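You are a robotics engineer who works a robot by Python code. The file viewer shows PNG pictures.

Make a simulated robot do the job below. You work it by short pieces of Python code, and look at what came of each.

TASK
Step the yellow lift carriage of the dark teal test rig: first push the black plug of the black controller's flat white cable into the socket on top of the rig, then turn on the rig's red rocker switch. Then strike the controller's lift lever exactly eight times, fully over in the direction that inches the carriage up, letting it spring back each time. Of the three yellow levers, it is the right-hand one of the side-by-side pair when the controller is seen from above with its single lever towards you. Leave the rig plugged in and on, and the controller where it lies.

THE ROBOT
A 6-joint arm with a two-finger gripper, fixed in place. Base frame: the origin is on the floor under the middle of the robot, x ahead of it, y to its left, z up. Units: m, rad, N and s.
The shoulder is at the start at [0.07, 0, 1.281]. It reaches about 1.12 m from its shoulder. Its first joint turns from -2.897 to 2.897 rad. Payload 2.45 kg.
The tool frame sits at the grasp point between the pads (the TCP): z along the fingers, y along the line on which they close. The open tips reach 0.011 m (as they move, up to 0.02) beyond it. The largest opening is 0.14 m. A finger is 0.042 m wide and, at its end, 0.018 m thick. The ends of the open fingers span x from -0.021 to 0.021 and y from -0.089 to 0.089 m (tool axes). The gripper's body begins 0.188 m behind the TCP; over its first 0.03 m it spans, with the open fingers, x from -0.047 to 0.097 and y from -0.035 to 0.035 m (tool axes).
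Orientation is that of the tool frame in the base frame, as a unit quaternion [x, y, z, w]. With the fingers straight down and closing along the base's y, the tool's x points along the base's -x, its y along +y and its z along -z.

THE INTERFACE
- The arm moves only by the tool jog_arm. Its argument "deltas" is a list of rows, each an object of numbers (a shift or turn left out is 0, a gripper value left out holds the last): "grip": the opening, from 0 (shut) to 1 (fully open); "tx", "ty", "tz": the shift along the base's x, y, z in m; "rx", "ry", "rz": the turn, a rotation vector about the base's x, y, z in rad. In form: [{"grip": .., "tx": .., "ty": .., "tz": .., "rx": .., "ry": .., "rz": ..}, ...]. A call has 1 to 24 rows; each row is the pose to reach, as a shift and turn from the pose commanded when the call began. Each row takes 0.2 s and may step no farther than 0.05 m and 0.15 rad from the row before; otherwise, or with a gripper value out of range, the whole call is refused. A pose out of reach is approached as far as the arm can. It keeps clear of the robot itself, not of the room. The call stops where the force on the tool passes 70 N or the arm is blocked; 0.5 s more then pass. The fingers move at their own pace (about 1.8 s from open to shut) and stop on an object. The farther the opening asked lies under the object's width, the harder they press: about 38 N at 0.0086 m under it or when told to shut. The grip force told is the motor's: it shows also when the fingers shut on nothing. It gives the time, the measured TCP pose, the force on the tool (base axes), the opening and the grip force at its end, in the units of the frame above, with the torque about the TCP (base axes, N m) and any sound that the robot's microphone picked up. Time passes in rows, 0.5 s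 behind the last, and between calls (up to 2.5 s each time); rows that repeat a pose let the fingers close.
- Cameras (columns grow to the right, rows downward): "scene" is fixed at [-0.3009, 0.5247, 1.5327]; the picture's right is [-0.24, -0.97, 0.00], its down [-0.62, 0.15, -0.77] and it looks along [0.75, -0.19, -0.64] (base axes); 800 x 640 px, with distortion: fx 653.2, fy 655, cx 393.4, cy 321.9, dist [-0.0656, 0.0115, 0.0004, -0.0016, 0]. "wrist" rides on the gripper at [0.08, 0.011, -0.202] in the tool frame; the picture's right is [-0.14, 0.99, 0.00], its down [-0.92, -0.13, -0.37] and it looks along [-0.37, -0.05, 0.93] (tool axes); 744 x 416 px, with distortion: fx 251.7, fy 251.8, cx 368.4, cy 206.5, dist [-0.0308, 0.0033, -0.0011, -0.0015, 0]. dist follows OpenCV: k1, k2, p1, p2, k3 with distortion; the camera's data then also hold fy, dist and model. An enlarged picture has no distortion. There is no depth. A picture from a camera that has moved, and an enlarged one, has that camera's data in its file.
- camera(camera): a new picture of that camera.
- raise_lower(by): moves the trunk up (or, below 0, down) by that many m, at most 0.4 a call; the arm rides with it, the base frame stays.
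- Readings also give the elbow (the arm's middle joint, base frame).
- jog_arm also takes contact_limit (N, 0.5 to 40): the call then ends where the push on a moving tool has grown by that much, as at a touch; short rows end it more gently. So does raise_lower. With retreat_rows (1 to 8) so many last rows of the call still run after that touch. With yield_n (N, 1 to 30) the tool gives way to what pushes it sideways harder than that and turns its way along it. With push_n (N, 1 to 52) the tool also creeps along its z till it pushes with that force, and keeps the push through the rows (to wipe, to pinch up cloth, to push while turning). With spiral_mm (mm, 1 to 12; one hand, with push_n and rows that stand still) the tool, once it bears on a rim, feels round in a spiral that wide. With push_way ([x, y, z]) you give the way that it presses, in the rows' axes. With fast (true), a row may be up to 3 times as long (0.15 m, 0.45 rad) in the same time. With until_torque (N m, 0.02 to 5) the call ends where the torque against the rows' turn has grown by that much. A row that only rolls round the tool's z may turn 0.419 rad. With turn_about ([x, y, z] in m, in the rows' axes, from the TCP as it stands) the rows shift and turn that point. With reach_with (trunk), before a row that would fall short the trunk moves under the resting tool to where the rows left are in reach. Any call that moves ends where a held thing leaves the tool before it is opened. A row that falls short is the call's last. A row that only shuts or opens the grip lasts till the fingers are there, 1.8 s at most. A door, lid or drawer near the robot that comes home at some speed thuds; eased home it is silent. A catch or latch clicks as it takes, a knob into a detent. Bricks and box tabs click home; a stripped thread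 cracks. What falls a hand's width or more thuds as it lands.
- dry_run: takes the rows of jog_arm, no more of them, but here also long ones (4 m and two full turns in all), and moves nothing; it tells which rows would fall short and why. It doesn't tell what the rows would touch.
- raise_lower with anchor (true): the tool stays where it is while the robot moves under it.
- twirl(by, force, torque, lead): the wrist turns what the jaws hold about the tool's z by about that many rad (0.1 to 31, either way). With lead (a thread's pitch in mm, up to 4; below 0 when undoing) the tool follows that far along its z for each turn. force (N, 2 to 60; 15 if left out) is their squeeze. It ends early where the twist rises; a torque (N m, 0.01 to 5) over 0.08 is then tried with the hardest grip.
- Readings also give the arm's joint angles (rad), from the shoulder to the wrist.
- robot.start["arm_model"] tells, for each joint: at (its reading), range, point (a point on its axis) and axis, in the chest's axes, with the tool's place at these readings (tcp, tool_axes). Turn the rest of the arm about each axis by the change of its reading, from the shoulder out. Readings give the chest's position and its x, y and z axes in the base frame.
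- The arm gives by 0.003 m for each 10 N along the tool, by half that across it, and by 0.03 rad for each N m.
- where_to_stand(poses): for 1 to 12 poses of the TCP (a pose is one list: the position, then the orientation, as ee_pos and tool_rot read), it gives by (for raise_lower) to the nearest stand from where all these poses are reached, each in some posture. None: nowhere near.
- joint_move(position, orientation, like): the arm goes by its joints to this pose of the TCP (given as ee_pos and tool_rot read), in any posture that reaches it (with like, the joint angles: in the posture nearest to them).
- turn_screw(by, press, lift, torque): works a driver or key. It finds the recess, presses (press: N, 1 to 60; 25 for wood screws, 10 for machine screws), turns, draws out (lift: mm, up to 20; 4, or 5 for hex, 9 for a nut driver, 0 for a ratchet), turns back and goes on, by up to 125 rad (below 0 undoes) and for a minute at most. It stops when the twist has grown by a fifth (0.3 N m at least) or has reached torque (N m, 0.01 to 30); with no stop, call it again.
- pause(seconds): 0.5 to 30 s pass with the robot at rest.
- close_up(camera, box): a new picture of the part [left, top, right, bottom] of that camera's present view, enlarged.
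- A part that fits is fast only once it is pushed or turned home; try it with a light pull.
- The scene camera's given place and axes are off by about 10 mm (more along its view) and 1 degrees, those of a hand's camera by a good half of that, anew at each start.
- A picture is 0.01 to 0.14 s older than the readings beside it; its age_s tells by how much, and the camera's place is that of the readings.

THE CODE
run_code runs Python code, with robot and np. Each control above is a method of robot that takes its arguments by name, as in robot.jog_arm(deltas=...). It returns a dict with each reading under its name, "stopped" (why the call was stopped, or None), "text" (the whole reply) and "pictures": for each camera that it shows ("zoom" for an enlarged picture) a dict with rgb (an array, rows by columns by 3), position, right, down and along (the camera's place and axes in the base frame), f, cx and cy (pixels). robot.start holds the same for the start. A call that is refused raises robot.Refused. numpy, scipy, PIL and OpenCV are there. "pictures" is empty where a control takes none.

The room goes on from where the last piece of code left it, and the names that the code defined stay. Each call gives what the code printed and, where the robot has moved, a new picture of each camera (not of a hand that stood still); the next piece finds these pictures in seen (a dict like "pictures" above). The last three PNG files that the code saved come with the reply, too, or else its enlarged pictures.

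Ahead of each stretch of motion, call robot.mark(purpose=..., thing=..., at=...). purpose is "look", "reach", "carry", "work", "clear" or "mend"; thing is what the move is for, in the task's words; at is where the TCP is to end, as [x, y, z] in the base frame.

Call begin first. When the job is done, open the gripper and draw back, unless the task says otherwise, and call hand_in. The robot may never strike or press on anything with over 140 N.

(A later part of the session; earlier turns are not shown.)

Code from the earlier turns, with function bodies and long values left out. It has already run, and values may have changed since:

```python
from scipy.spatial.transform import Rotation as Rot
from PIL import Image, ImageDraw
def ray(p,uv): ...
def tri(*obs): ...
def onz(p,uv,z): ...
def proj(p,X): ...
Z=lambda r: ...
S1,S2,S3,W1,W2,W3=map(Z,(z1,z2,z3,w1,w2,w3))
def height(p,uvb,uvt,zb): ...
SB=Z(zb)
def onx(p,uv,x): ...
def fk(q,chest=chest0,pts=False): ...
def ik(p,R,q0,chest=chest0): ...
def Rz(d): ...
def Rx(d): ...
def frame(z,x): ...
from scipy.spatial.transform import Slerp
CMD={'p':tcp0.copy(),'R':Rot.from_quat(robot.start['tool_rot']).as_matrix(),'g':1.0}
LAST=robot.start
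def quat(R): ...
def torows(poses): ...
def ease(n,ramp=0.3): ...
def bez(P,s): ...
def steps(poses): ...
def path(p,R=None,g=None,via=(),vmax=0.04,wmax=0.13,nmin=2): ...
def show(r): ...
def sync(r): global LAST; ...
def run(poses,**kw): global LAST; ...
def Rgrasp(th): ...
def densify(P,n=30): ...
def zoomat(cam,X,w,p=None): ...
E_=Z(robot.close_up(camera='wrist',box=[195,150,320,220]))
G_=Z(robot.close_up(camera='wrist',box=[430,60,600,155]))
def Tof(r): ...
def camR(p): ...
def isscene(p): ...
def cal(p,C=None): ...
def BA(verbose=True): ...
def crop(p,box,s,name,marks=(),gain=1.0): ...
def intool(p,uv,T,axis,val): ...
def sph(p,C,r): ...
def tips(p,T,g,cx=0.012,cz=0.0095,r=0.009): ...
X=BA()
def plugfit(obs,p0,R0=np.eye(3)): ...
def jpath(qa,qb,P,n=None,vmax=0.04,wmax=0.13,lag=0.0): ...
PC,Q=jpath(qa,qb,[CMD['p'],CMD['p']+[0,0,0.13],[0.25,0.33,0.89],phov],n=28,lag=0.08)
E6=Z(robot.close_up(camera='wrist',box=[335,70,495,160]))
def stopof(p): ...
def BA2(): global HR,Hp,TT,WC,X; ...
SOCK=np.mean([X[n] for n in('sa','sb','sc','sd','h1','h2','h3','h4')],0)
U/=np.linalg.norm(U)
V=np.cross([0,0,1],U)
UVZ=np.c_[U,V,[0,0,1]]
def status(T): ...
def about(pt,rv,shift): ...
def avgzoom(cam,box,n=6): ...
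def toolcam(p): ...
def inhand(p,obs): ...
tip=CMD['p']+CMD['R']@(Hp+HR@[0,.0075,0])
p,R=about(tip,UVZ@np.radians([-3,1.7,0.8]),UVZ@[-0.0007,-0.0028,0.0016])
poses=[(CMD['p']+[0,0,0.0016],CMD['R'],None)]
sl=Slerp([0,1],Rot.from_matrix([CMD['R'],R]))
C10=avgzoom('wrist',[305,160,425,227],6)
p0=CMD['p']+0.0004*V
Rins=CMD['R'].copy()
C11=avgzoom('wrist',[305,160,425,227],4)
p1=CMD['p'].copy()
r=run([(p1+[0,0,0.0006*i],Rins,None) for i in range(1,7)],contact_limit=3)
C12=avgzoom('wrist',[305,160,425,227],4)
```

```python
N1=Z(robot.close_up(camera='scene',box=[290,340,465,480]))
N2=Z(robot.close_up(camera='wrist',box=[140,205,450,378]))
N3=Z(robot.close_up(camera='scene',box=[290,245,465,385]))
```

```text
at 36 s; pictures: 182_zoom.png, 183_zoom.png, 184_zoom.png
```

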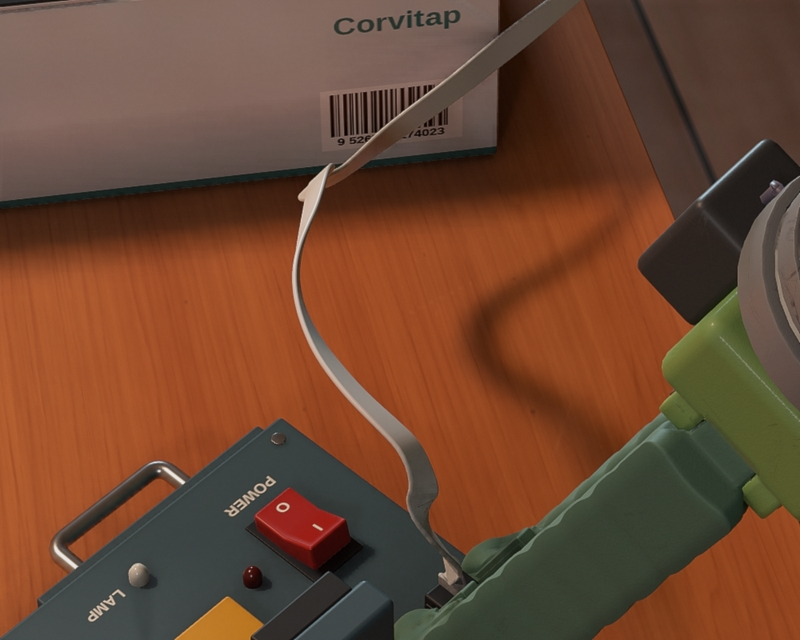

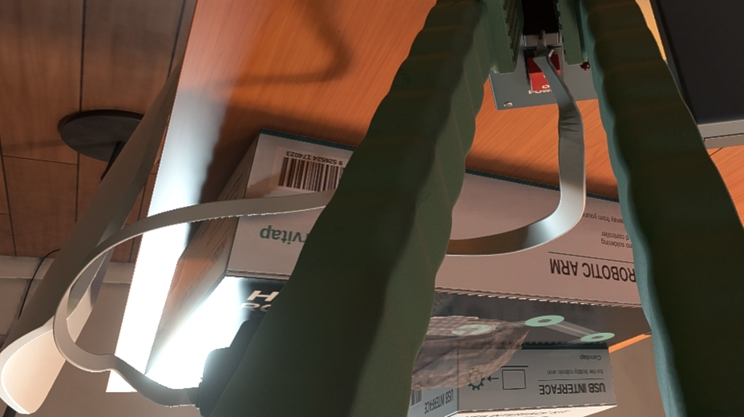

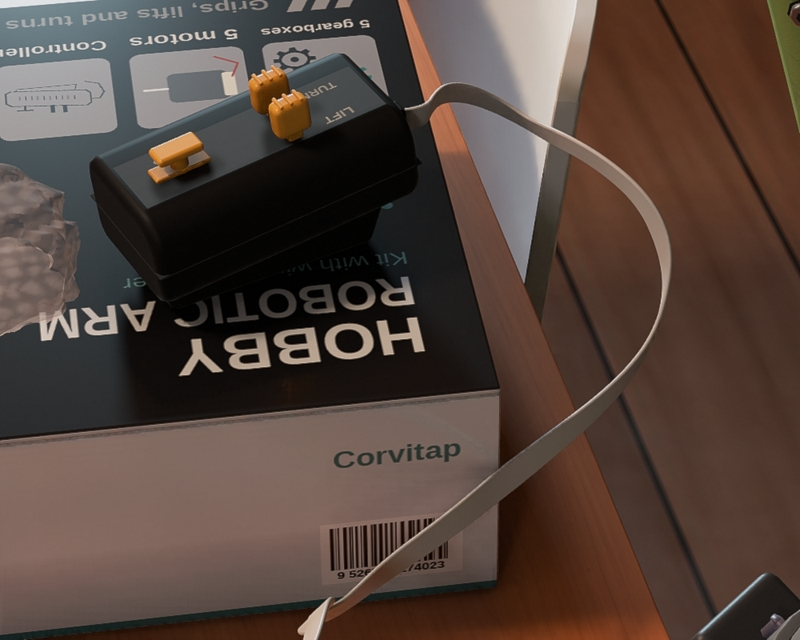

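```python
cs=[(N1,u) for u in [(452,570),(432,537),(420,510),(422,480),(408,445),(380,417),(350,390),(320,352),(302,310),(296,270),(303,225),(315,190),(345,170),(400,125),(460,82),(520,36)]]+[(N3,u) for u in [(600,402),(650,340),(665,260),(630,185),(550,135),(470,95)]]
cw=densify([(543,58),(558,85),(569,110),(571,150),(573,195),(563,220),(535,235),(495,244),(450,247),(390,225),(330,200),(280,205),(220,210),(160,220),(115,238),(80,270),(60,315),(68,348),(90,362),(112,362),(150,393),(195,397)],12)
n2=cal(N2)
for p,uv in cs:
    p=cal(p);o,d=ray(p,uv);L=[]
    for w in cw:
        o2,d2=ray(n2,w);n=np.cross(d,d2);n/=np.linalg.norm(n);L.append((o2-o)@n)
    k=np.where(np.diff(np.sign(L))!=0)[0]
    print(uv,[(cw[i].round(0),tri((p,uv),(n2,cw[i]))[0].round(3),(UVZ.T@(tri((p,uv),(n2,cw[i]))[0]-SOCK)).round(3)) for i in k])
for n in ('I','O','car1','car2','sc1','sc2'): print(n,UVZ.T@(X[n]-SOCK))
for n,o in dict(Ipv=[(SB,(205,266)),(E6,(409,171)),(E_,(375,143))],Imv=[(SB,(274,212)),(E6,(379,228)),(E_,(394,168))],Opv=[(SB,(96,203)),(E6,(482,224)),(E_,(477,115))],Omv=[(SB,(163,151)),(E6,(452,281)),(E_,(499,141))],led=[(SB,(91,318)),(E6,(461,146)),(E_,(411,123))]).items():
    P,e=tri(*[(cal(p),uv) for p,uv in o]);X[n]=P;print(n,P,UVZ.T@(P-SOCK),e)
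```

```text
(452, 570) []
(432, 537) [(array([560.,  89.]), array([0.222, 0.413, 0.85 ]), array([0.004, 0.004, 0.046]))]
(420, 510) [(array([569., 117.]), array([0.224, 0.416, 0.862]), array([0.006, 0.006, 0.057]))]
(422, 480) [(array([571., 147.]), array([0.224, 0.415, 0.874]), array([0.006, 0.005, 0.07 ]))]
(408, 445) [(array([572., 176.]), array([0.23 , 0.418, 0.883]), array([0.013, 0.004, 0.079]))]
(380, 417) [(array([572., 197.]), array([0.239, 0.424, 0.886]), array([0.024, 0.004, 0.082]))]
(350, 390) [(array([568., 208.]), array([0.252, 0.43 , 0.885]), array([0.038, 0.002, 0.08 ]))]
(320, 352) [(array([558., 222.]), array([0.268, 0.435, 0.884]), array([ 0.055, -0.003,  0.08 ]))]
(302, 310) [(array([537., 234.]), array([0.288, 0.437, 0.881]), array([ 0.072, -0.012,  0.077]))]
(296, 270) [(array([512., 240.]), array([0.308, 0.435, 0.877]), array([ 0.088, -0.025,  0.073]))]
(303, 225) [(array([480., 245.]), array([0.33 , 0.428, 0.873]), array([ 0.102, -0.043,  0.069]))]
(315, 190) [(array([450., 247.]), array([0.35 , 0.421, 0.868]), array([ 0.114, -0.059,  0.064]))]
(345, 170) [(array([410., 232.]), array([0.371, 0.407, 0.854]), array([ 0.124, -0.083,  0.05 ]))]
(400, 125) [(array([340., 204.]), array([0.419, 0.379, 0.822]), array([ 0.149, -0.133,  0.018]))]
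(460, 82) [(array([288., 204.]), array([0.441, 0.353, 0.817]), array([ 0.152, -0.167,  0.013]))]
(520, 36) [(array([235., 209.]), array([0.462, 0.325, 0.814]), array([ 0.155, -0.201,  0.01 ]))]
(600, 402) [(array([160., 220.]), array([0.492, 0.288, 0.814]), array([ 0.159, -0.25 ,  0.01 ]))]
(650, 340) [(array([106., 246.]), array([0.509, 0.264, 0.826]), array([ 0.16 , -0.278,  0.022])), (array([125., 372.]), array([0.411, 0.295, 0.91 ]), array([ 0.096, -0.198,  0.106]))]
(665, 260) [(array([ 70., 292.]), array([0.527, 0.254, 0.847]), array([ 0.169, -0.297,  0.043])), (array([ 74., 352.]), array([0.478, 0.27 , 0.888]), array([ 0.137, -0.256,  0.084]))]
(630, 185) [(array([ 67., 300.]), array([0.593, 0.248, 0.834]), array([ 0.221, -0.339,  0.03 ])), (array([ 70., 349.]), array([0.542, 0.264, 0.874]), array([ 0.187, -0.297,  0.07 ]))]
(550, 135) [(array([ 95., 257.]), array([0.73 , 0.242, 0.762]), array([ 0.332, -0.419, -0.043])), (array([108., 362.]), array([0.58 , 0.284, 0.873]), array([ 0.23 , -0.301,  0.069]))]
(470, 95) [(array([122., 235.]), array([0.858, 0.249, 0.697]), array([ 0.442, -0.485, -0.107])), (array([150., 393.]), array([0.59 , 0.313, 0.889]), array([ 0.254, -0.283,  0.085]))]
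I [ 0.0556 -0.0001  0.0029]
O [ 0.0709  0.     -0.0003]
car1 [ 0.0597  0.0345 -0.0021]
car2 [ 0.0593  0.0955 -0.0008]
sc1 [-0.0201 -0.0222 -0.0073]
sc2 [ 0.0959 -0.0222 -0.0071]
Ipv [0.2601 0.4418 0.8084] [0.0513 0.0075 0.0042] [0.0002, 0.0005, 0.0003]
Imv [0.2683 0.4293 0.8087] [ 0.0512 -0.0075  0.0045] [0.0006, 0.0009, 0.0004]
Opv [0.2806 0.4556 0.803 ] [ 0.076   0.0076 -0.0012] [0.0003, 0.0003, 0.0001]
Omv [0.2892 0.4431 0.8027] [ 0.0762 -0.0076 -0.0015] [0.0005, 0.0007, 0.0003]
led [0.261  0.4599 0.8   ] [ 0.0621  0.0221 -0.0041] [0.0002, 0.0002, 0.0003]
at 36 s; pictures: none, as the robot has not moved
```

```python
CAB=densify([[.2216,.4071,.826],[.222,.413,.85],[.224,.415,.874],[.23,.418,.883],[.239,.424,.886],[.268,.435,.884],[.288,.437,.881],[.308,.435,.877],[.33,.428,.873],[.35,.421,.868],[.371,.407,.854],[.419,.379,.822],[.462,.325,.814],[.492,.288,.814],[.509,.264,.826],[.527,.254,.847],[.542,.264,.874],[.58,.284,.873],[.59,.313,.889],[.577,.34,.895]],6)
W=lambda u,v,z:SOCK+UVZ@np.array([u,v,z])
def fingerpts(g):
    P=[]
    for sy in (1,-1):
        for z in np.linspace(0.009,-0.17,40):
            t=(0.009-z)/0.18;yo=(g/2+.024)*(1-t)+.034*t;yi=g/2 if z>-.024 else yo-.02
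            for y in np.linspace(yi,yo,4):
                for x in np.linspace(-.017,.017,5): P.append([x,sy*y,z])
        for x in (-.012,0,.012):
            for d in Rot.random(40,random_state=1).apply([0,0,1]): P.append(np.array([x,sy*(g/2+.0095),.0105])+.0095*d)
    return np.array(P)
from scipy.spatial import cKDTree
ctree=cKDTree(CAB)
def boxd(P,lo,hi): return np.linalg.norm(np.maximum(0,np.maximum(np.array(lo)-P,P-np.array(hi))),axis=1).min()
def clear(p,R,g):
    P=p+fingerpts(g)@R.T;L=(P-SOCK)@UVZ
    return np.array([ctree.query(P)[0].min()-.006,boxd(L,[-.0045,-.008,-.01],[.0045,.008,.022]),boxd(L,[-.022,.045,-.01],[.002,.085,.086]),boxd(L,[0,.034,-.01],[.06,.096,-.002]),boxd(L,[-.027,-.03,-.05],[.103,.21,-.007]),boxd(L,[.051,-.0075,-.01],[.056,.0075,.0044])])
def Rhead(head,tilt):
    h=np.radians(head);t=np.radians(tilt);return frame([np.cos(h)*np.sin(t),np.sin(h)*np.sin(t),-np.cos(t)],[0,0,1])
for head in (105,115,124,135,145):
  for tilt in (35,42,50):
    R=Rhead(head,tilt);p=W(.0545,0,.0032+.0095)-R@[-.012,.0095,.0105]
    print(head,tilt,clear(p+[0,0,.012],R,0),clear(p-[0,0,.005],R,0),ik(p,R,Q[9])[0])
```

```text
105 35 [-0.0051  0.0163  0.0308  0.0291  0.0222  0.0108] [-0.0001  0.0116  0.0308  0.0154  0.0052  0.    ] [-0.8362  0.9777  0.      2.3121  2.2985  0.7008 -0.1932]
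105 42 [-0.0037  0.016   0.0311  0.0293  0.0224  0.011 ] [0.0051 0.0105 0.0311 0.017  0.0054 0.    ] [-0.7544  1.0483  0.      2.3186  2.2482  0.8582 -0.2631]
105 50 [0.002  0.0153 0.0318 0.0297 0.0225 0.0111] [0.007  0.01   0.0318 0.019  0.0055 0.    ] [-0.6626  1.1428  0.      2.3001  2.1645  1.0178 -0.3269]
115 35 [-0.005   0.0162  0.0287  0.0309  0.0222  0.0108] [-0.0026  0.0137  0.0287  0.0171  0.0052  0.    ] [-0.7934  0.977   0.      2.2418  2.0258  0.6413 -0.1209]
115 42 [-0.004   0.0159  0.0298  0.0316  0.0224  0.011 ] [0.0038 0.0138 0.0298 0.0191 0.0054 0.    ] [-0.7105  1.0414  0.      2.2348  1.9796  0.7781 -0.1849]
115 50 [-0.0001  0.0157  0.0316  0.0319  0.0225  0.0111] [0.0096 0.014  0.0316 0.021  0.0055 0.    ] [-0.6215  1.1274  0.      2.2039  1.9028  0.9213 -0.2348]
124 35 [-0.0044  0.0166  0.0292  0.0324  0.0222  0.0108] [-0.0035  0.0158  0.0292  0.0186  0.0052  0.    ] [-0.7707  0.9813  0.      2.1701  1.7615  0.6126 -0.0166]
124 42 [-0.0038  0.0165  0.031   0.0337  0.0224  0.011 ] [0.0003 0.0158 0.031  0.0212 0.0054 0.    ] [-0.6906  1.0423  0.      2.1502  1.7235  0.7393 -0.0751]
124 50 [-0.0028  0.0165  0.0335  0.0342  0.0225  0.0111] [0.0069 0.0159 0.0335 0.0233 0.0055 0.    ] [-0.6074  1.1239  0.      2.1071  1.6593  0.8772 -0.1163]
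135 35 [-0.0039  0.0178  0.0328  0.0325  0.0222  0.0108] [-0.0045  0.0141  0.0328  0.0188  0.0052  0.    ] [-0.7601  0.9932  0.      2.0748  1.4409  0.6165  0.1277]
135 42 [-0.0041  0.0179  0.0351  0.0338  0.0224  0.011 ] [-0.0037  0.0144  0.0351  0.0213  0.0054  0.    ] [-0.6864  1.053   0.      2.0383  1.4164  0.7393  0.0744]
135 50 [-0.0047  0.0181  0.0369  0.0342  0.0225  0.0111] [0.0018 0.015  0.0369 0.0234 0.0055 0.    ] [-0.612   1.1326  0.      1.9794  1.3729  0.8781  0.038 ]
145 35 [-0.0046  0.0189  0.0361  0.0329  0.0222  0.0108] [-0.0038  0.0111  0.0361  0.0195  0.0052  0.    ] [-0.7641  1.0097  0.      1.9835  1.1803  0.654   0.2408]
145 42 [-0.005   0.0194  0.0372  0.0341  0.0224  0.011 ] [-0.0043  0.0129  0.0372  0.0219  0.0054  0.    ] [-0.6973  1.0708  0.      1.9315  1.1678  0.7787  0.1923]
145 50 [-0.0048  0.0197  0.039   0.0344  0.0225  0.0111] [-0.0036  0.0146  0.039   0.0239  0.0055  0.    ] [-0.6314  1.1513  0.      1.857   1.143   0.922   0.1586]
at 36 s; pictures: none, as the robot has not moved
```

```python
for head,sy in ((100,1),(110,1),(120,1),(240,1),(240,-1),(255,1),(255,-1),(270,1),(270,-1),(290,-1)):
  for tilt in ((58,65) if head<200 else (35,45,55)):
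    R=Rhead(head,tilt);p=W(.0545,0,.0032+.0095)-R@[-.012,sy*.0095,.0105]
    print(head,sy,tilt,clear(p+[0,0,.008],R,0),clear(p-[0,0,.005],R,0),ik(p,R,Q[9] if head<200 else [-1,1,0,1.5,-.5,1,-.3])[0],UVZ.T@(p+R@[-.012,-sy*.0095,.0105]-SOCK))
```

```text
100 1 58 [0.0052 0.0115 0.0332 0.0255 0.0187 0.0074] [0.0063 0.0075 0.0332 0.0187 0.0057 0.    ] [-0.6097  1.2629  0.      2.3017  2.186   1.2275 -0.4063] [0.0371 0.0076 0.0127]
100 1 65 [0.0061 0.0095 0.0339 0.0255 0.0189 0.0076] [0.0071 0.0076 0.0339 0.0188 0.0059 0.    ] [-0.543   1.3597  0.      2.245   2.0879  1.3362 -0.4428] [0.0371 0.0076 0.0127]
110 1 58 [0.0081 0.0132 0.033  0.0284 0.0187 0.0074] [0.0094 0.012  0.033  0.0216 0.0057 0.    ] [-0.556   1.2324  0.      2.2046  1.9396  1.0968 -0.3258] [0.036  0.0045 0.0127]
110 1 65 [0.0088 0.0124 0.0348 0.0282 0.0189 0.0077] [0.01   0.012  0.0348 0.0216 0.0059 0.    ] [-0.4948  1.3228  0.      2.1432  1.8524  1.2039 -0.3446] [0.036  0.0045 0.0127]
120 1 58 [0.0058 0.0154 0.035  0.0309 0.0187 0.0074] [0.0111 0.0151 0.035  0.0241 0.0057 0.    ] [-0.5366  1.2169  0.      2.0923  1.6872  1.0231 -0.1965] [0.0355 0.0012 0.0127]
120 1 65 [0.0101 0.0154 0.0376 0.0307 0.0189 0.0077] [0.0115 0.0152 0.0376 0.0249 0.0059 0.    ] [-0.4825  1.3034  0.      2.025   1.617   1.1349 -0.2061] [0.0355 0.0012 0.0127]
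240 1 35 [-0.0044  0.0252  0.0493  0.0282  0.0182  0.0068] [-0.0038  0.0233  0.0493  0.0205  0.0052  0.    ] [-1.1043  1.2198  0.      1.312   0.0348  1.2201  0.0347] [ 0.0629 -0.017   0.0127]
240 1 45 [-0.004   0.029   0.0497  0.0277  0.0184  0.007 ] [-0.0016  0.0255  0.0497  0.0202  0.0054  0.    ] [-1.1006  1.3858  0.      1.0246  0.0378  1.5161  0.0356] [ 0.0629 -0.017   0.0127]
240 1 55 [-0.0021  0.0331  0.0505  0.0273  0.0186  0.0072] [0.0074 0.0286 0.0505 0.0194 0.0056 0.    ] [-1.0978  1.6196  0.      0.6132  0.0434  1.868   0.0417] [ 0.0629 -0.017   0.0127]
240 -1 35 [-0.0037  0.0176  0.0304  0.0189  0.0182  0.0068] [-0.0033  0.015   0.0304  0.0083  0.0052  0.    ] [-1.1331  1.2222  0.      1.3059  0.0523  1.2232  0.0525] [0.0461 0.017  0.0127]
240 -1 45 [-0.0023  0.0216  0.0311  0.0189  0.0184  0.007 ] [0.0058 0.0171 0.0311 0.0075 0.0054 0.    ] [-1.1276  1.3888  0.      1.017   0.0569  1.5197  0.0539] [0.0461 0.017  0.0127]
240 -1 55 [0.0049 0.0259 0.0323 0.0191 0.0186 0.0072] [0.0145 0.0206 0.0323 0.0068 0.0056 0.    ] [-1.1234  1.6258  0.      0.5992  0.0654  1.8747  0.0632] [0.0461 0.017  0.0127]
255 1 35 [-0.0042  0.0285  0.0524  0.0289  0.0182  0.0068] [-0.003   0.0235  0.0524  0.0214  0.0052  0.    ] [-1.1758  1.221   0.      1.3089 -0.0812  1.2195 -0.0815] [ 0.067  -0.0143  0.0127]
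255 1 45 [-0.003   0.032   0.053   0.0285  0.0184  0.007 ] [0.0058 0.0268 0.053  0.0206 0.0054 0.    ] [-1.1844  1.3867  0.      1.0223 -0.0882  1.5144 -0.0835] [ 0.067  -0.0143  0.0127]
255 1 55 [0.004  0.0357 0.0535 0.0282 0.0186 0.0072] [0.0141 0.0306 0.0535 0.019  0.0056 0.    ] [-1.1909  1.6203  0.      0.6115 -0.101   1.8651 -0.0975] [ 0.067  -0.0143  0.0127]
255 -1 35 [-0.0047  0.0168  0.0335  0.0206  0.0182  0.0068] [0.0011 0.0114 0.0335 0.0098 0.0052 0.    ] [-1.2045  1.2171  0.      1.3191 -0.0639  1.2144 -0.0635] [0.042  0.0143 0.0127]
255 -1 45 [0.002  0.021  0.0341 0.0209 0.0184 0.007 ] [0.0106 0.0157 0.0341 0.0093 0.0054 0.    ] [-1.2113  1.3816  0.      1.0347 -0.0692  1.5085 -0.065 ] [0.042  0.0143 0.0127]
255 -1 55 [0.0087 0.0246 0.0345 0.0204 0.0186 0.0072] [0.0155 0.0187 0.0345 0.0089 0.0056 0.    ] [-1.2164  1.6105  0.      0.6338 -0.079   1.8545 -0.0755] [0.042  0.0143 0.0127]
270 1 35 [-0.0027  0.0303  0.0509  0.0303  0.0182  0.0068] [0.0045 0.0257 0.0509 0.0228 0.0052 0.    ] [-1.2466  1.2069  0.      1.3458 -0.1988  1.1819 -0.1926] [ 0.0703 -0.0105  0.0127]
270 1 45 [0.0042 0.0337 0.0518 0.03   0.0184 0.007 ] [0.0131 0.0281 0.0518 0.0214 0.0054 0.    ] [-1.2675  1.3633  0.      1.0802 -0.2141  1.4628 -0.1945] [ 0.0703 -0.0105  0.0127]
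270 1 55 [0.0096 0.036  0.0524 0.0293 0.0186 0.0072] [0.0202 0.0311 0.0524 0.0192 0.0056 0.    ] [-1.2833  1.5699  0.      0.727  -0.2397  1.7789 -0.2186] [ 0.0703 -0.0105  0.0127]
270 -1 35 [-0.0017  0.0177  0.032   0.0233  0.0182  0.0068] [0.0055 0.0101 0.032  0.0139 0.0052 0.    ] [-1.2746  1.1973  0.      1.3712 -0.183   1.1693 -0.173 ] [0.0387 0.0105 0.0127]
270 -1 45 [0.0057 0.0203 0.0329 0.0233 0.0184 0.007 ] [0.0087 0.0135 0.0329 0.0136 0.0054 0.    ] [-1.2939  1.3514  0.      1.11   -0.196   1.4486 -0.1743] [0.0387 0.0105 0.0127]
270 -1 55 [0.0085 0.022  0.0335 0.0229 0.0186 0.0072] [0.0107 0.0167 0.0335 0.0126 0.0056 0.    ] [-1.3084  1.5509  0.      0.7715 -0.218   1.7583 -0.1942] [0.0387 0.0105 0.0127]
290 -1 35 [0.0015 0.0168 0.0243 0.0286 0.0182 0.0068] [0.0087 0.0137 0.0237 0.0217 0.0052 0.    ] [-1.3627  1.1536  0.      1.4907 -0.3548  1.0614 -0.2933] [0.036  0.0045 0.0127]
290 -1 45 [0.0089 0.0173 0.0246 0.0283 0.0184 0.007 ] [0.0103 0.0143 0.0241 0.0205 0.0054 0.    ] [-1.3995  1.2874  0.      1.2761 -0.3724  1.3109 -0.2851] [0.036  0.0045 0.0127]
290 -1 55 [0.0097 0.0174 0.0249 0.0279 0.0186 0.0072] [0.0113 0.0153 0.0249 0.0181 0.0056 0.    ] [-1.4274  1.4477  0.      1.0236 -0.3977  1.5698 -0.2983] [0.036  0.0045 0.0127]
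at 36 s; pictures: none, as the robot has not moved
```

```python
CMD['p']=np.r_[p0[:2],0.8232];CMD['R']=Rins
Rsw=Rhead(116,60);PRESS=W(.0545,0,.0032+.0095)-Rsw@[-.012,.0095,.0105];phs=PRESS+[0,0,.007]
g1=0.025/0.14
pa=CMD['p'].copy();PA=[(pa,Rins,g1)]
for s in (.15,.45,.75,1): PA.append((pa+s*(-0.021*U+[0,0,.016]),Rot.from_rotvec(V*np.radians(13)*s).as_matrix()@Rins,g1))
qa,e=ik(PA[-1][0],PA[-1][1],LAST['joint angles']);qb2,e2=ik(phs,Rsw,Q[9]);print(qa,qb2,e,e2)
sv=dict(CMD);CMD['p'],CMD['R']=PA[-1][:2]
PB,QB=jpath(qa,qb2,[PA[-1][0],W(-.06,-.03,.055),W(0.03,-.10,.06),phs],n=19)
CMD.update(sv)
PB=[(p,R,0.0 if i>=2 else g1) for i,(p,R,g) in enumerate(PB)]
print(steps(PA+PB),len(PA+PB))
q=LAST['joint angles']
for i,(p,R,g) in enumerate(PA+PB):
    q=ik(p,R,q)[0] if i<5 else QB[i-5]
    print(UVZ.T@(p-SOCK),clear(p,R,0.025 if i<12 else 0),q)
print(robot.dry_run(deltas=torows(PA+PB))['text'])
```

```text
[-1.3678  0.8217  0.      2.4334  0.3635 -0.3591  0.3673] [-0.5236  1.2282  0.      2.135   1.7636  1.0763 -0.2515] 4.926391183786364e-10 3.7304062144350726e-10
(np.float64(0.012814685584519057), 0.1595162038388282) 24
[-0.0191 -0.0013  0.019 ] [0.0063 0.0043 0.0085 0.014  0.001  0.0465] [-1.4785  0.9574  0.      2.4608  0.5037 -0.7052  0.37  ]
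[-0.0222 -0.0013  0.0214] [0.0066 0.0043 0.0085 0.0168 0.0035 0.05  ] [-1.4614  0.9333  0.      2.4605  0.4846 -0.6548  0.3646]
[-0.0285 -0.0013  0.0262] [0.0091 0.0062 0.0085 0.0218 0.0106 0.0572] [-1.4276  0.8888  0.      2.4557  0.446  -0.5518  0.3573]
[-0.0348 -0.0013  0.031 ] [0.0139 0.0108 0.0085 0.0279 0.0178 0.0646] [-1.3946  0.8497  0.      2.4456  0.4046 -0.447   0.3574]
[-0.0401 -0.0013  0.035 ] [0.0178 0.0154 0.0087 0.0336 0.0231 0.071 ] [-1.3678  0.8217  0.      2.4334  0.3635 -0.3591  0.3673]
[-0.0408 -0.0024  0.0358] [0.0193 0.0171 0.01   0.0347 0.0243 0.0723] [-1.3666  0.8171  0.      2.4295  0.3812 -0.341   0.3595]
[-0.0422 -0.0057  0.0378] [0.0184 0.0188 0.014  0.0377 0.0269 0.0758] [-1.3591  0.8049  0.      2.4176  0.4312 -0.2898  0.3374]
[-0.0429 -0.0111  0.0406] [0.0167 0.0175 0.0205 0.0417 0.0298 0.0753] [-1.337   0.7897  0.      2.3979  0.5051 -0.214   0.3047]
[-0.0419 -0.0176  0.0435] [0.0125 0.0155 0.0282 0.0464 0.0328 0.0734] [-1.2959  0.7763  0.      2.3725  0.5904 -0.1265  0.267 ]
[-0.039  -0.0244  0.046 ] [0.0093 0.013  0.0347 0.051  0.0346 0.0699] [-1.2395  0.7681  0.      2.3452  0.6765 -0.0383  0.229 ]
[-0.0346 -0.031   0.0481] [0.0042 0.012  0.0387 0.0558 0.0362 0.0655] [-1.1707  0.7657  0.      2.3171  0.7625  0.0499  0.1909]
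[-0.0289 -0.0373  0.0498] [0.0081 0.0151 0.0418 0.0601 0.0372 0.0607] [-1.0923  0.77    0.      2.2892  0.8485  0.1381  0.1529]
[-0.0222 -0.0428  0.051 ] [0.0223 0.0261 0.0574 0.0709 0.0383 0.0637] [-1.008   0.7816  0.      2.2625  0.9345  0.2263  0.1149]
[-0.0146 -0.0473  0.0517] [0.0204 0.0277 0.0618 0.0731 0.0399 0.0612] [-0.921   0.8007  0.      2.2377  1.0206  0.3145  0.0769]
[-0.0066 -0.0506  0.052 ] [0.0197 0.0266 0.0656 0.074  0.0409 0.0594] [-0.8349  0.8277  0.      2.2155  1.1066  0.4027  0.0388]
[ 0.0017 -0.0522  0.0517] [0.0232 0.0278 0.0691 0.0753 0.0409 0.0575] [-0.7531  0.8625  0.      2.1962  1.1926  0.4909  0.0008]
[ 0.01   -0.052   0.0509] [0.0248 0.0288 0.0708 0.0755 0.0394 0.0539] [-0.6785  0.9048  0.      2.1803  1.2786  0.5791 -0.0372]
[ 0.0181 -0.0496  0.0495] [0.0263 0.0297 0.0712 0.0738 0.0365 0.0476] [-0.6142  0.9537  0.      2.1675  1.3646  0.6673 -0.0752]
[ 0.0256 -0.0448  0.0476] [0.0218 0.0263 0.068  0.0704 0.0324 0.04  ] [-0.563   1.0083  0.      2.1578  1.4507  0.7554 -0.1132]
[ 0.0324 -0.0372  0.0451] [0.0174 0.0231 0.0614 0.0648 0.0272 0.0305] [-0.5274  1.067   0.      2.1505  1.5367  0.8436 -0.1513]
[ 0.0381 -0.0266  0.0419] [0.011  0.0202 0.0531 0.0551 0.0238 0.0191] [-0.5097  1.1276  0.      2.1448  1.6221  0.9312 -0.189 ]
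[ 0.042  -0.0149  0.0387] [0.0095 0.0148 0.0447 0.0429 0.0208 0.0101] [-0.5099  1.1804  0.      2.14    1.6959  1.0069 -0.2216]
[ 0.0441 -0.0054  0.0363] [0.0096 0.0146 0.0372 0.0329 0.0186 0.0073] [-0.5188  1.2158  0.      2.1364  1.7459  1.0582 -0.2437]
[ 0.0447 -0.0018  0.0353] [0.0091 0.0143 0.0346 0.0293 0.0178 0.0065] [-0.5236  1.2282  0.      2.135   1.7636  1.0763 -0.2515]
every row is in reach
at 36 s; pictures: scene, wrist
```

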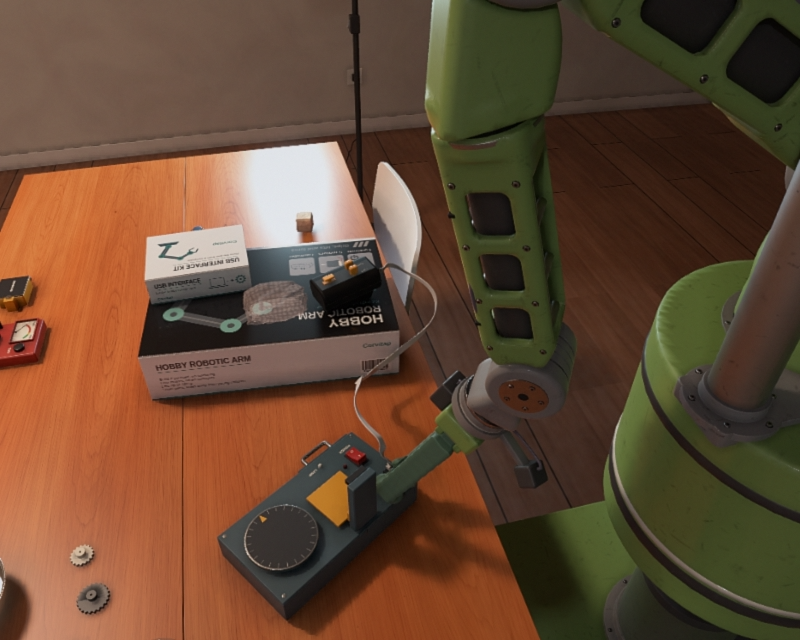

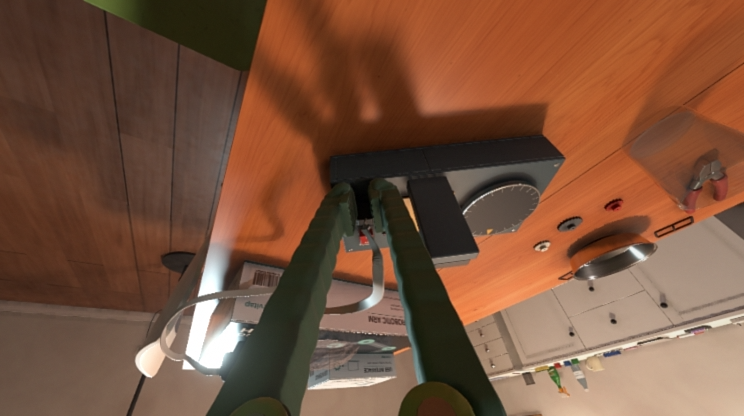

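```python
robot.mark(purpose='clear',thing='black plug in the socket',at=[float(v) for v in PA[-1][0]])
r=run(PA);T13=Tof(r)
C13=avgzoom('wrist',[300,160,450,244],3)
crop(C13,(200,60,560,400),2,'a.png',gain=2.0)
N4=Z(robot.close_up(camera='scene',box=[290,360,490,520]));Image.fromarray(N4['rgb']).save('b.png')
```

```text
{'stopped': None, 'time_s': 37.8, 'ee_pos': [0.1904, 0.3839, 0.8392], 'tool_rot': [-0.312, 0.941, 0.066, 0.111], 'ft_force': [-0.3, -0.2, -0.9], 'ft_torque': [-0.03, 0.01, -0.02], 'gripper_width': 0.0248, 'finger_force': 0.0, 'joint angles': [-1.367, 0.824, 0.0, 2.433, 0.363, -0.363, 0.37], 'chest position': [0.0395, 0.0012, 1.2809]}
   >> ["joints allow a turn about the tool's z of: [2.618, -3.316]"]
at 38 s; pictures: scene, wrist, a.png, b.png
```

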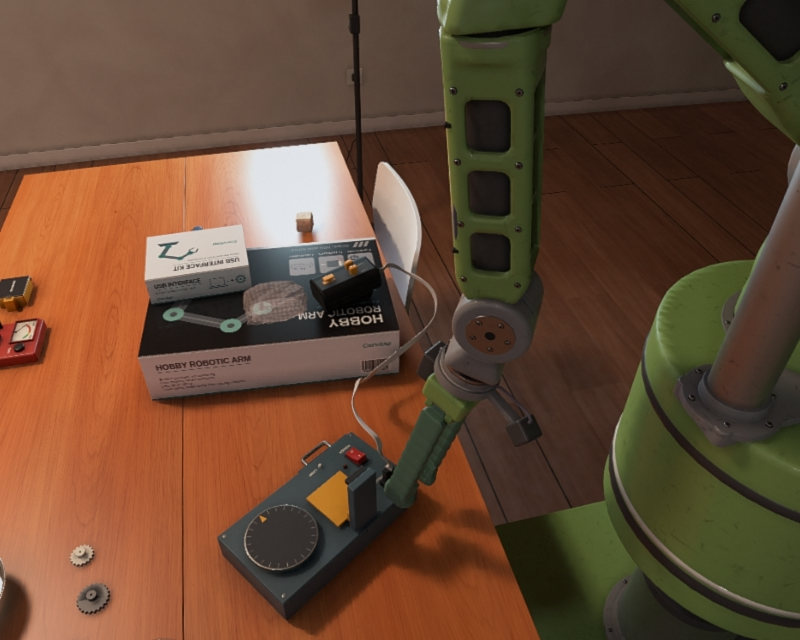

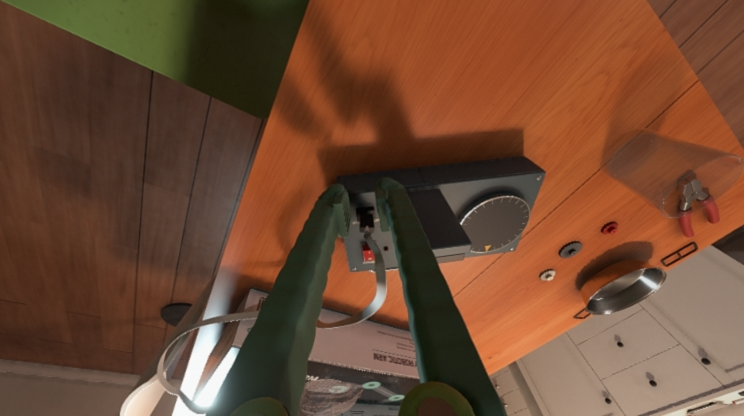

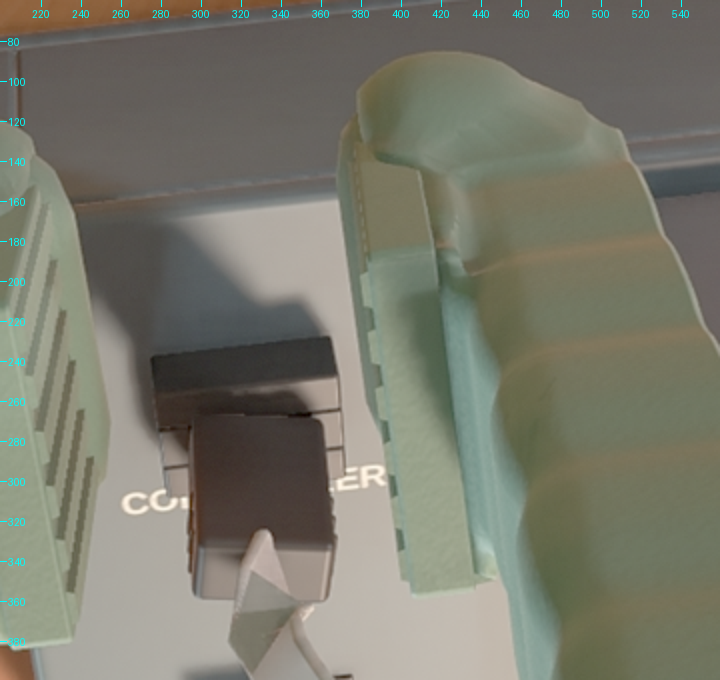

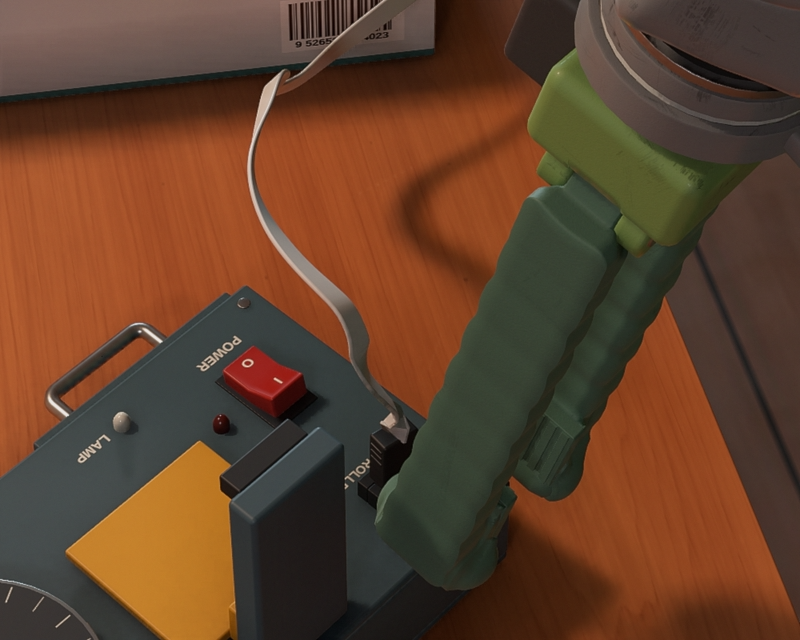

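```python
PB,QB=jpath(qa,qb2,[CMD['p'],W(-.07,-.04,.055),W(0.03,-.105,.06),phs],n=22)
PB=[(p,R,0.0 if i>=2 else g1) for i,(p,R,g) in enumerate(PB)];print(steps(PB))
robot.mark(purpose='reach',thing="rig's red rocker switch",at=[float(v) for v in PRESS])
r=run(PB);T14=Tof(r)
A14=avgzoom('scene',[335,430,425,502],3)
C14=avgzoom('wrist',[270,160,450,261],3)
crop(A14,(0,0,800,640),1,'a.png',gain=1.6);crop(C14,(0,0,744,416),2,'b.png',gain=1.6)
```

```text
(np.float64(0.011936360095864233), 0.1387612468338003)
{'stopped': None, 'time_s': 42.6, 'ee_pos': [0.2619, 0.4286, 0.8395], 'tool_rot': [0.461, 0.733, 0.264, -0.424], 'ft_force': [0.0, -0.1, -1.1], 'ft_torque': [0.0, -0.01, -0.02], 'gripper_width': 0.0, 'finger_force': 35.8, 'joint angles': [-0.524, 1.227, 0.0, 2.133, 1.761, 1.075, -0.243], 'chest position': [0.0393, 0.0014, 1.2809]}
   >> ["joints allow a turn about the tool's z of: [3.142, -2.618]"]
at 43 s; pictures: scene, wrist, a.png, b.png
```

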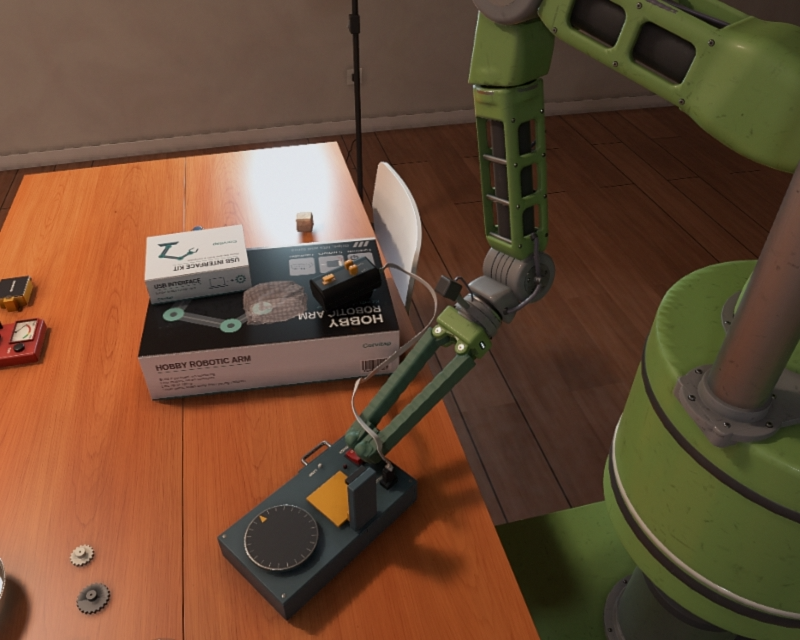

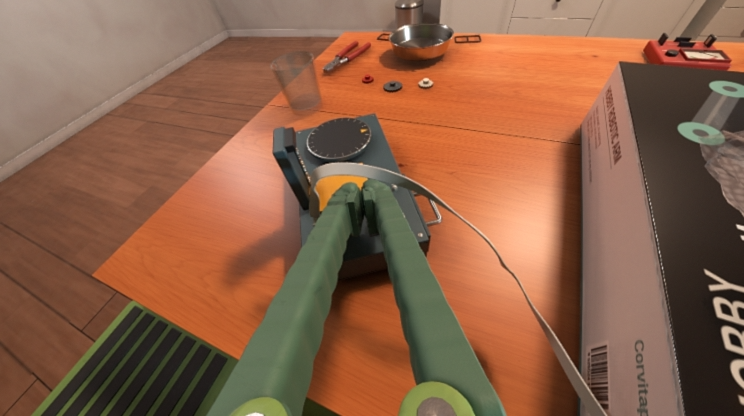

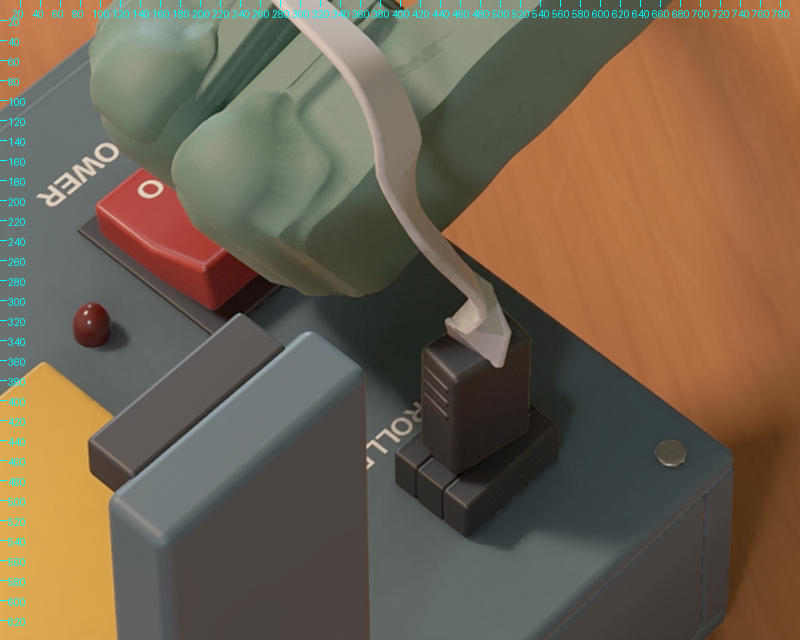

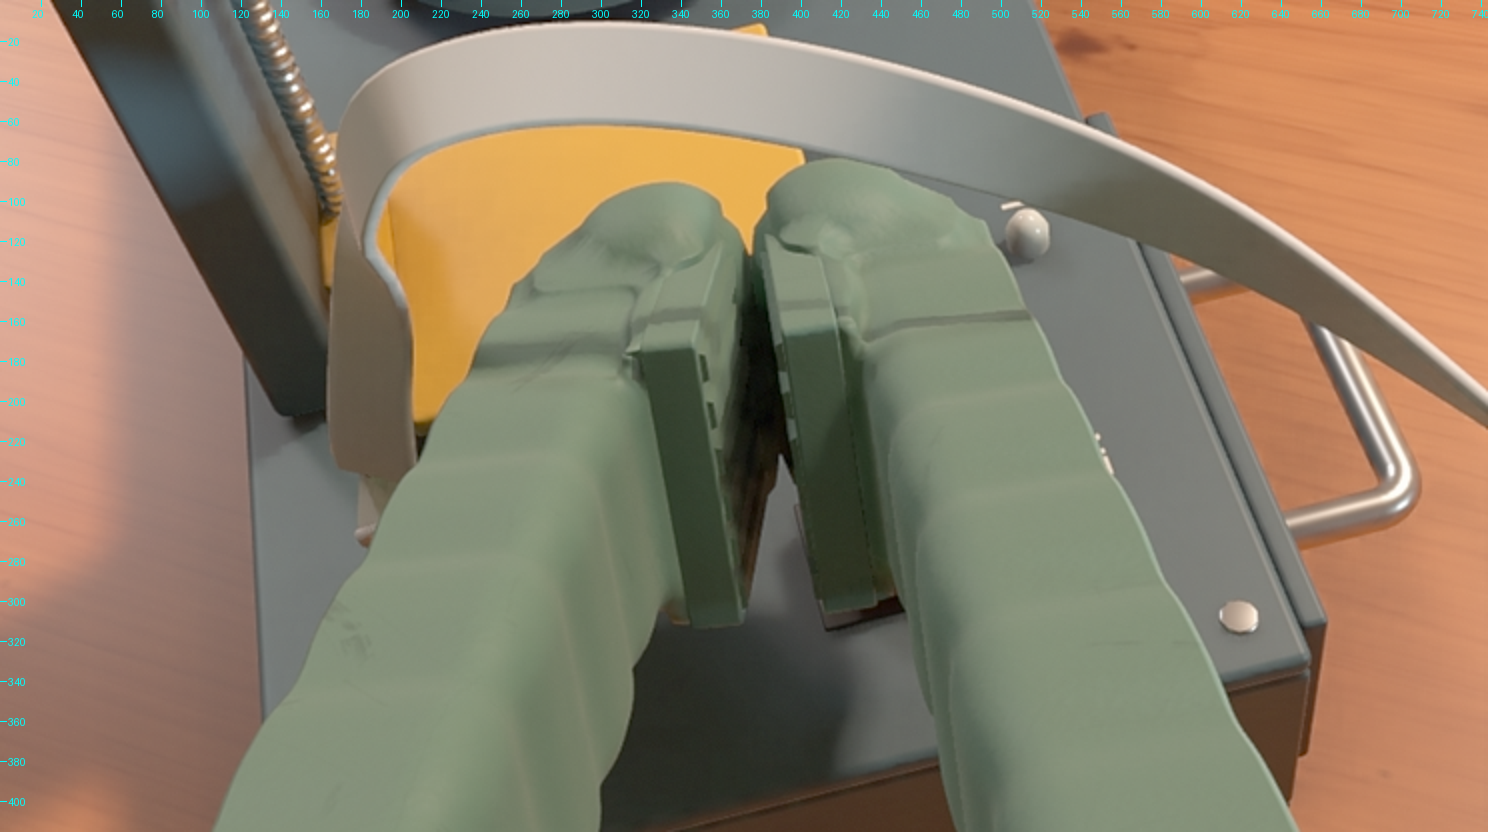

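```python
a=cal(A14)
mk=[proj(a,W(u,v,z)) for u,v in((-.0042,.0073),(.0042,.0073),(-.0042,-.0073)) for z in (0,.0212)];print(np.array(mk))
crop(A14,(380,290,580,550),4,'a.png',mk,gain=2.2)
crop(A14,(60,0,460,340),2,'b.png',tips(A14,(CMD['p'],CMD['R']),0,cz=.0105,r=.0095)+[proj(a,W(.0545,0,.0032))],gain=1.6)
```

```text
[[464.455  482.6961]
 [464.2924 395.8811]
 [424.1524 451.4697]
 [423.3586 364.6039]
 [529.7753 424.589 ]
 [530.6341 337.6958]]
at 43 s; pictures: a.png, b.png
```

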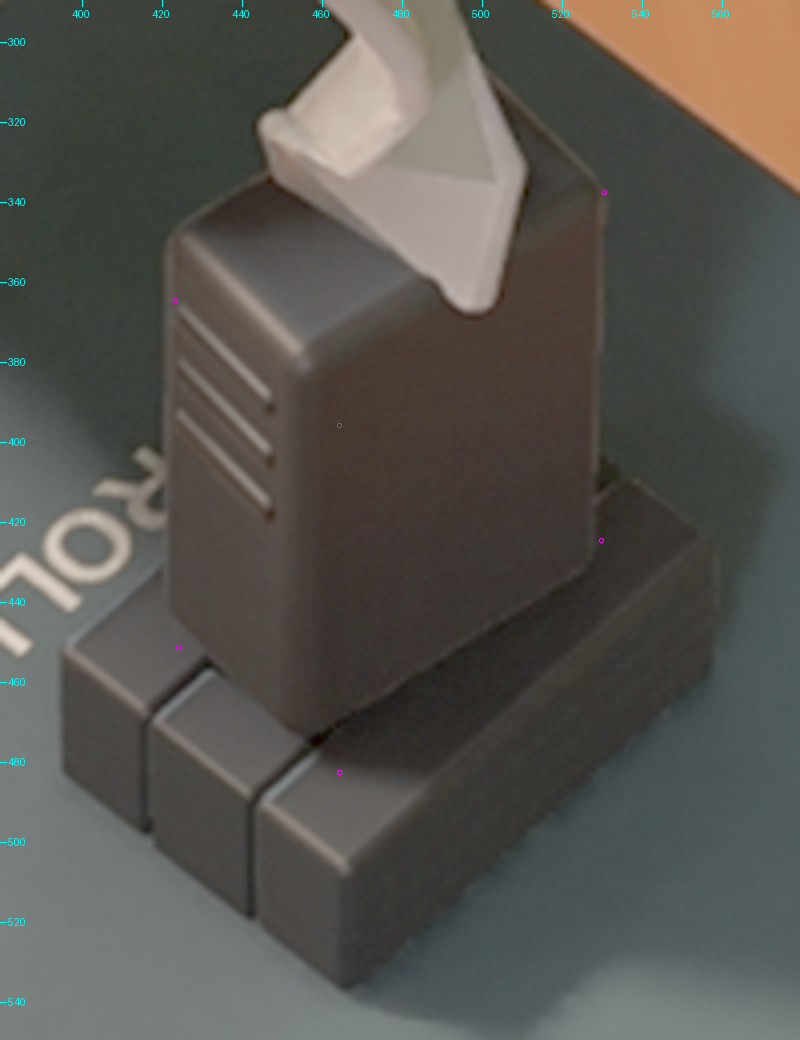

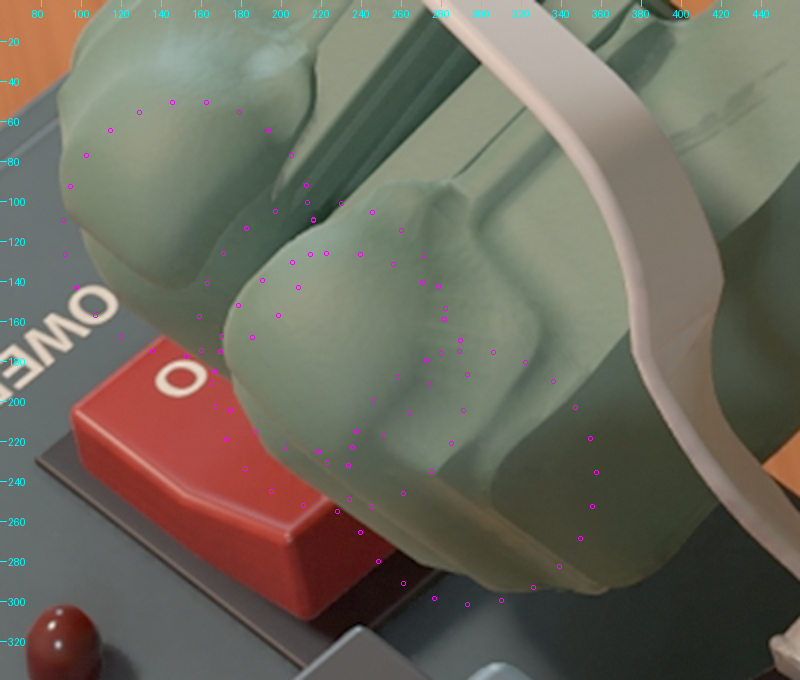

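```python
robot.mark(purpose='work',thing="turn on the rig's red rocker switch",at=[float(v) for v in PRESS-[0,0,.005]])
p0=CMD['p'].copy()
r=run([(p0-[0,0,d],Rsw,None) for d in (.003,.006,.008,.010,.0115,.013,.0145,.016,.0175,.019)],contact_limit=10);T15=Tof(r)
A15=avgzoom('scene',[310,420,425,512],3)
crop(A15,(0,0,800,640),1,'a.png',gain=1.4)
```

```text
{'stopped': "stopped in row 8: the force on the tool changed by as much as was asked; the commanded pose now lies on the row's line, as far along as the tool got", 'time_s': 44.7, 'ee_pos': [0.2608, 0.43, 0.8291], 'tool_rot': [0.458, 0.734, 0.267, -0.425], 'ft_force': [0.3, -1.4, 1.8], 'ft_torque': [0.04, -0.01, 0.0], 'gripper_width': 0.0, 'finger_force': 35.2, 'joint angles': [-0.524, 1.258, 0.0, 2.112, 1.768, 1.082, -0.262], 'chest position': [0.0393, 0.0012, 1.2809]}
   >> ["joints allow a turn about the tool's z of: [3.142, -2.618]", 'heard: click', "stopped in row 8: the force on the tool changed by as much as was asked; the commanded pose now lies on the row's line, as far along as the tool got"]
at 45 s; pictures: scene, wrist, a.png
```

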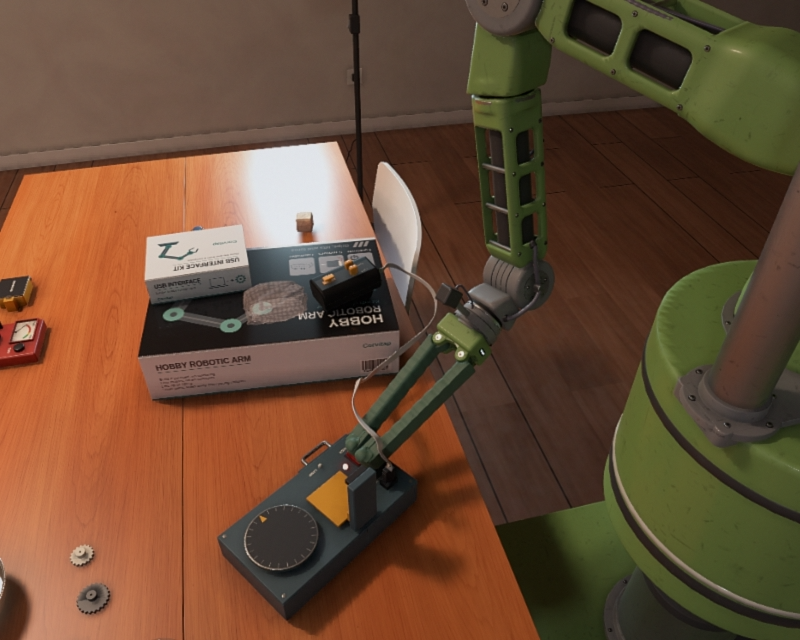

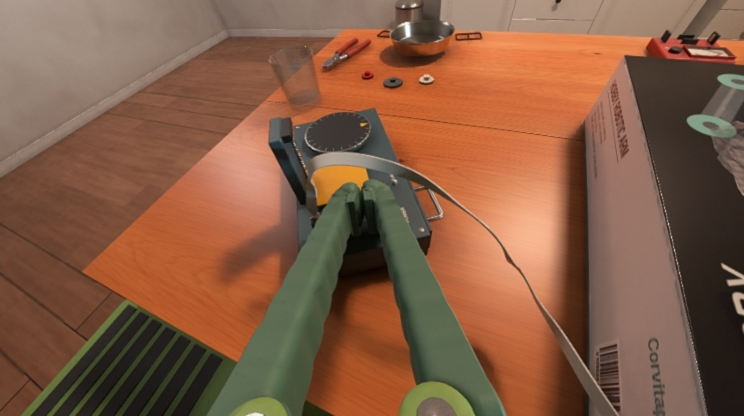

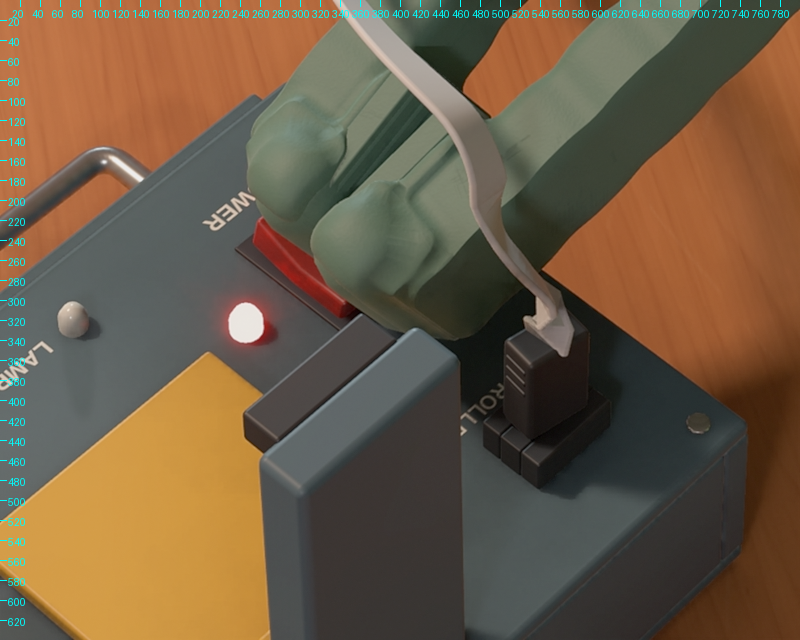

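```python
CMD['p']=np.r_[p0[:2],0.8290];CMD['R']=Rsw
K0=avgzoom('scene',[308,245,388,309],6)
crop(K0,(0,0,800,640),1,'a.png',gain=1.8);crop(G_,(140,30,560,230),3,'b.png',gain=1.8);crop(W2,(230,80,560,370),3,'c.png',gain=1.8)
```

```text
at 45 s; pictures: a.png, b.png, c.png
```

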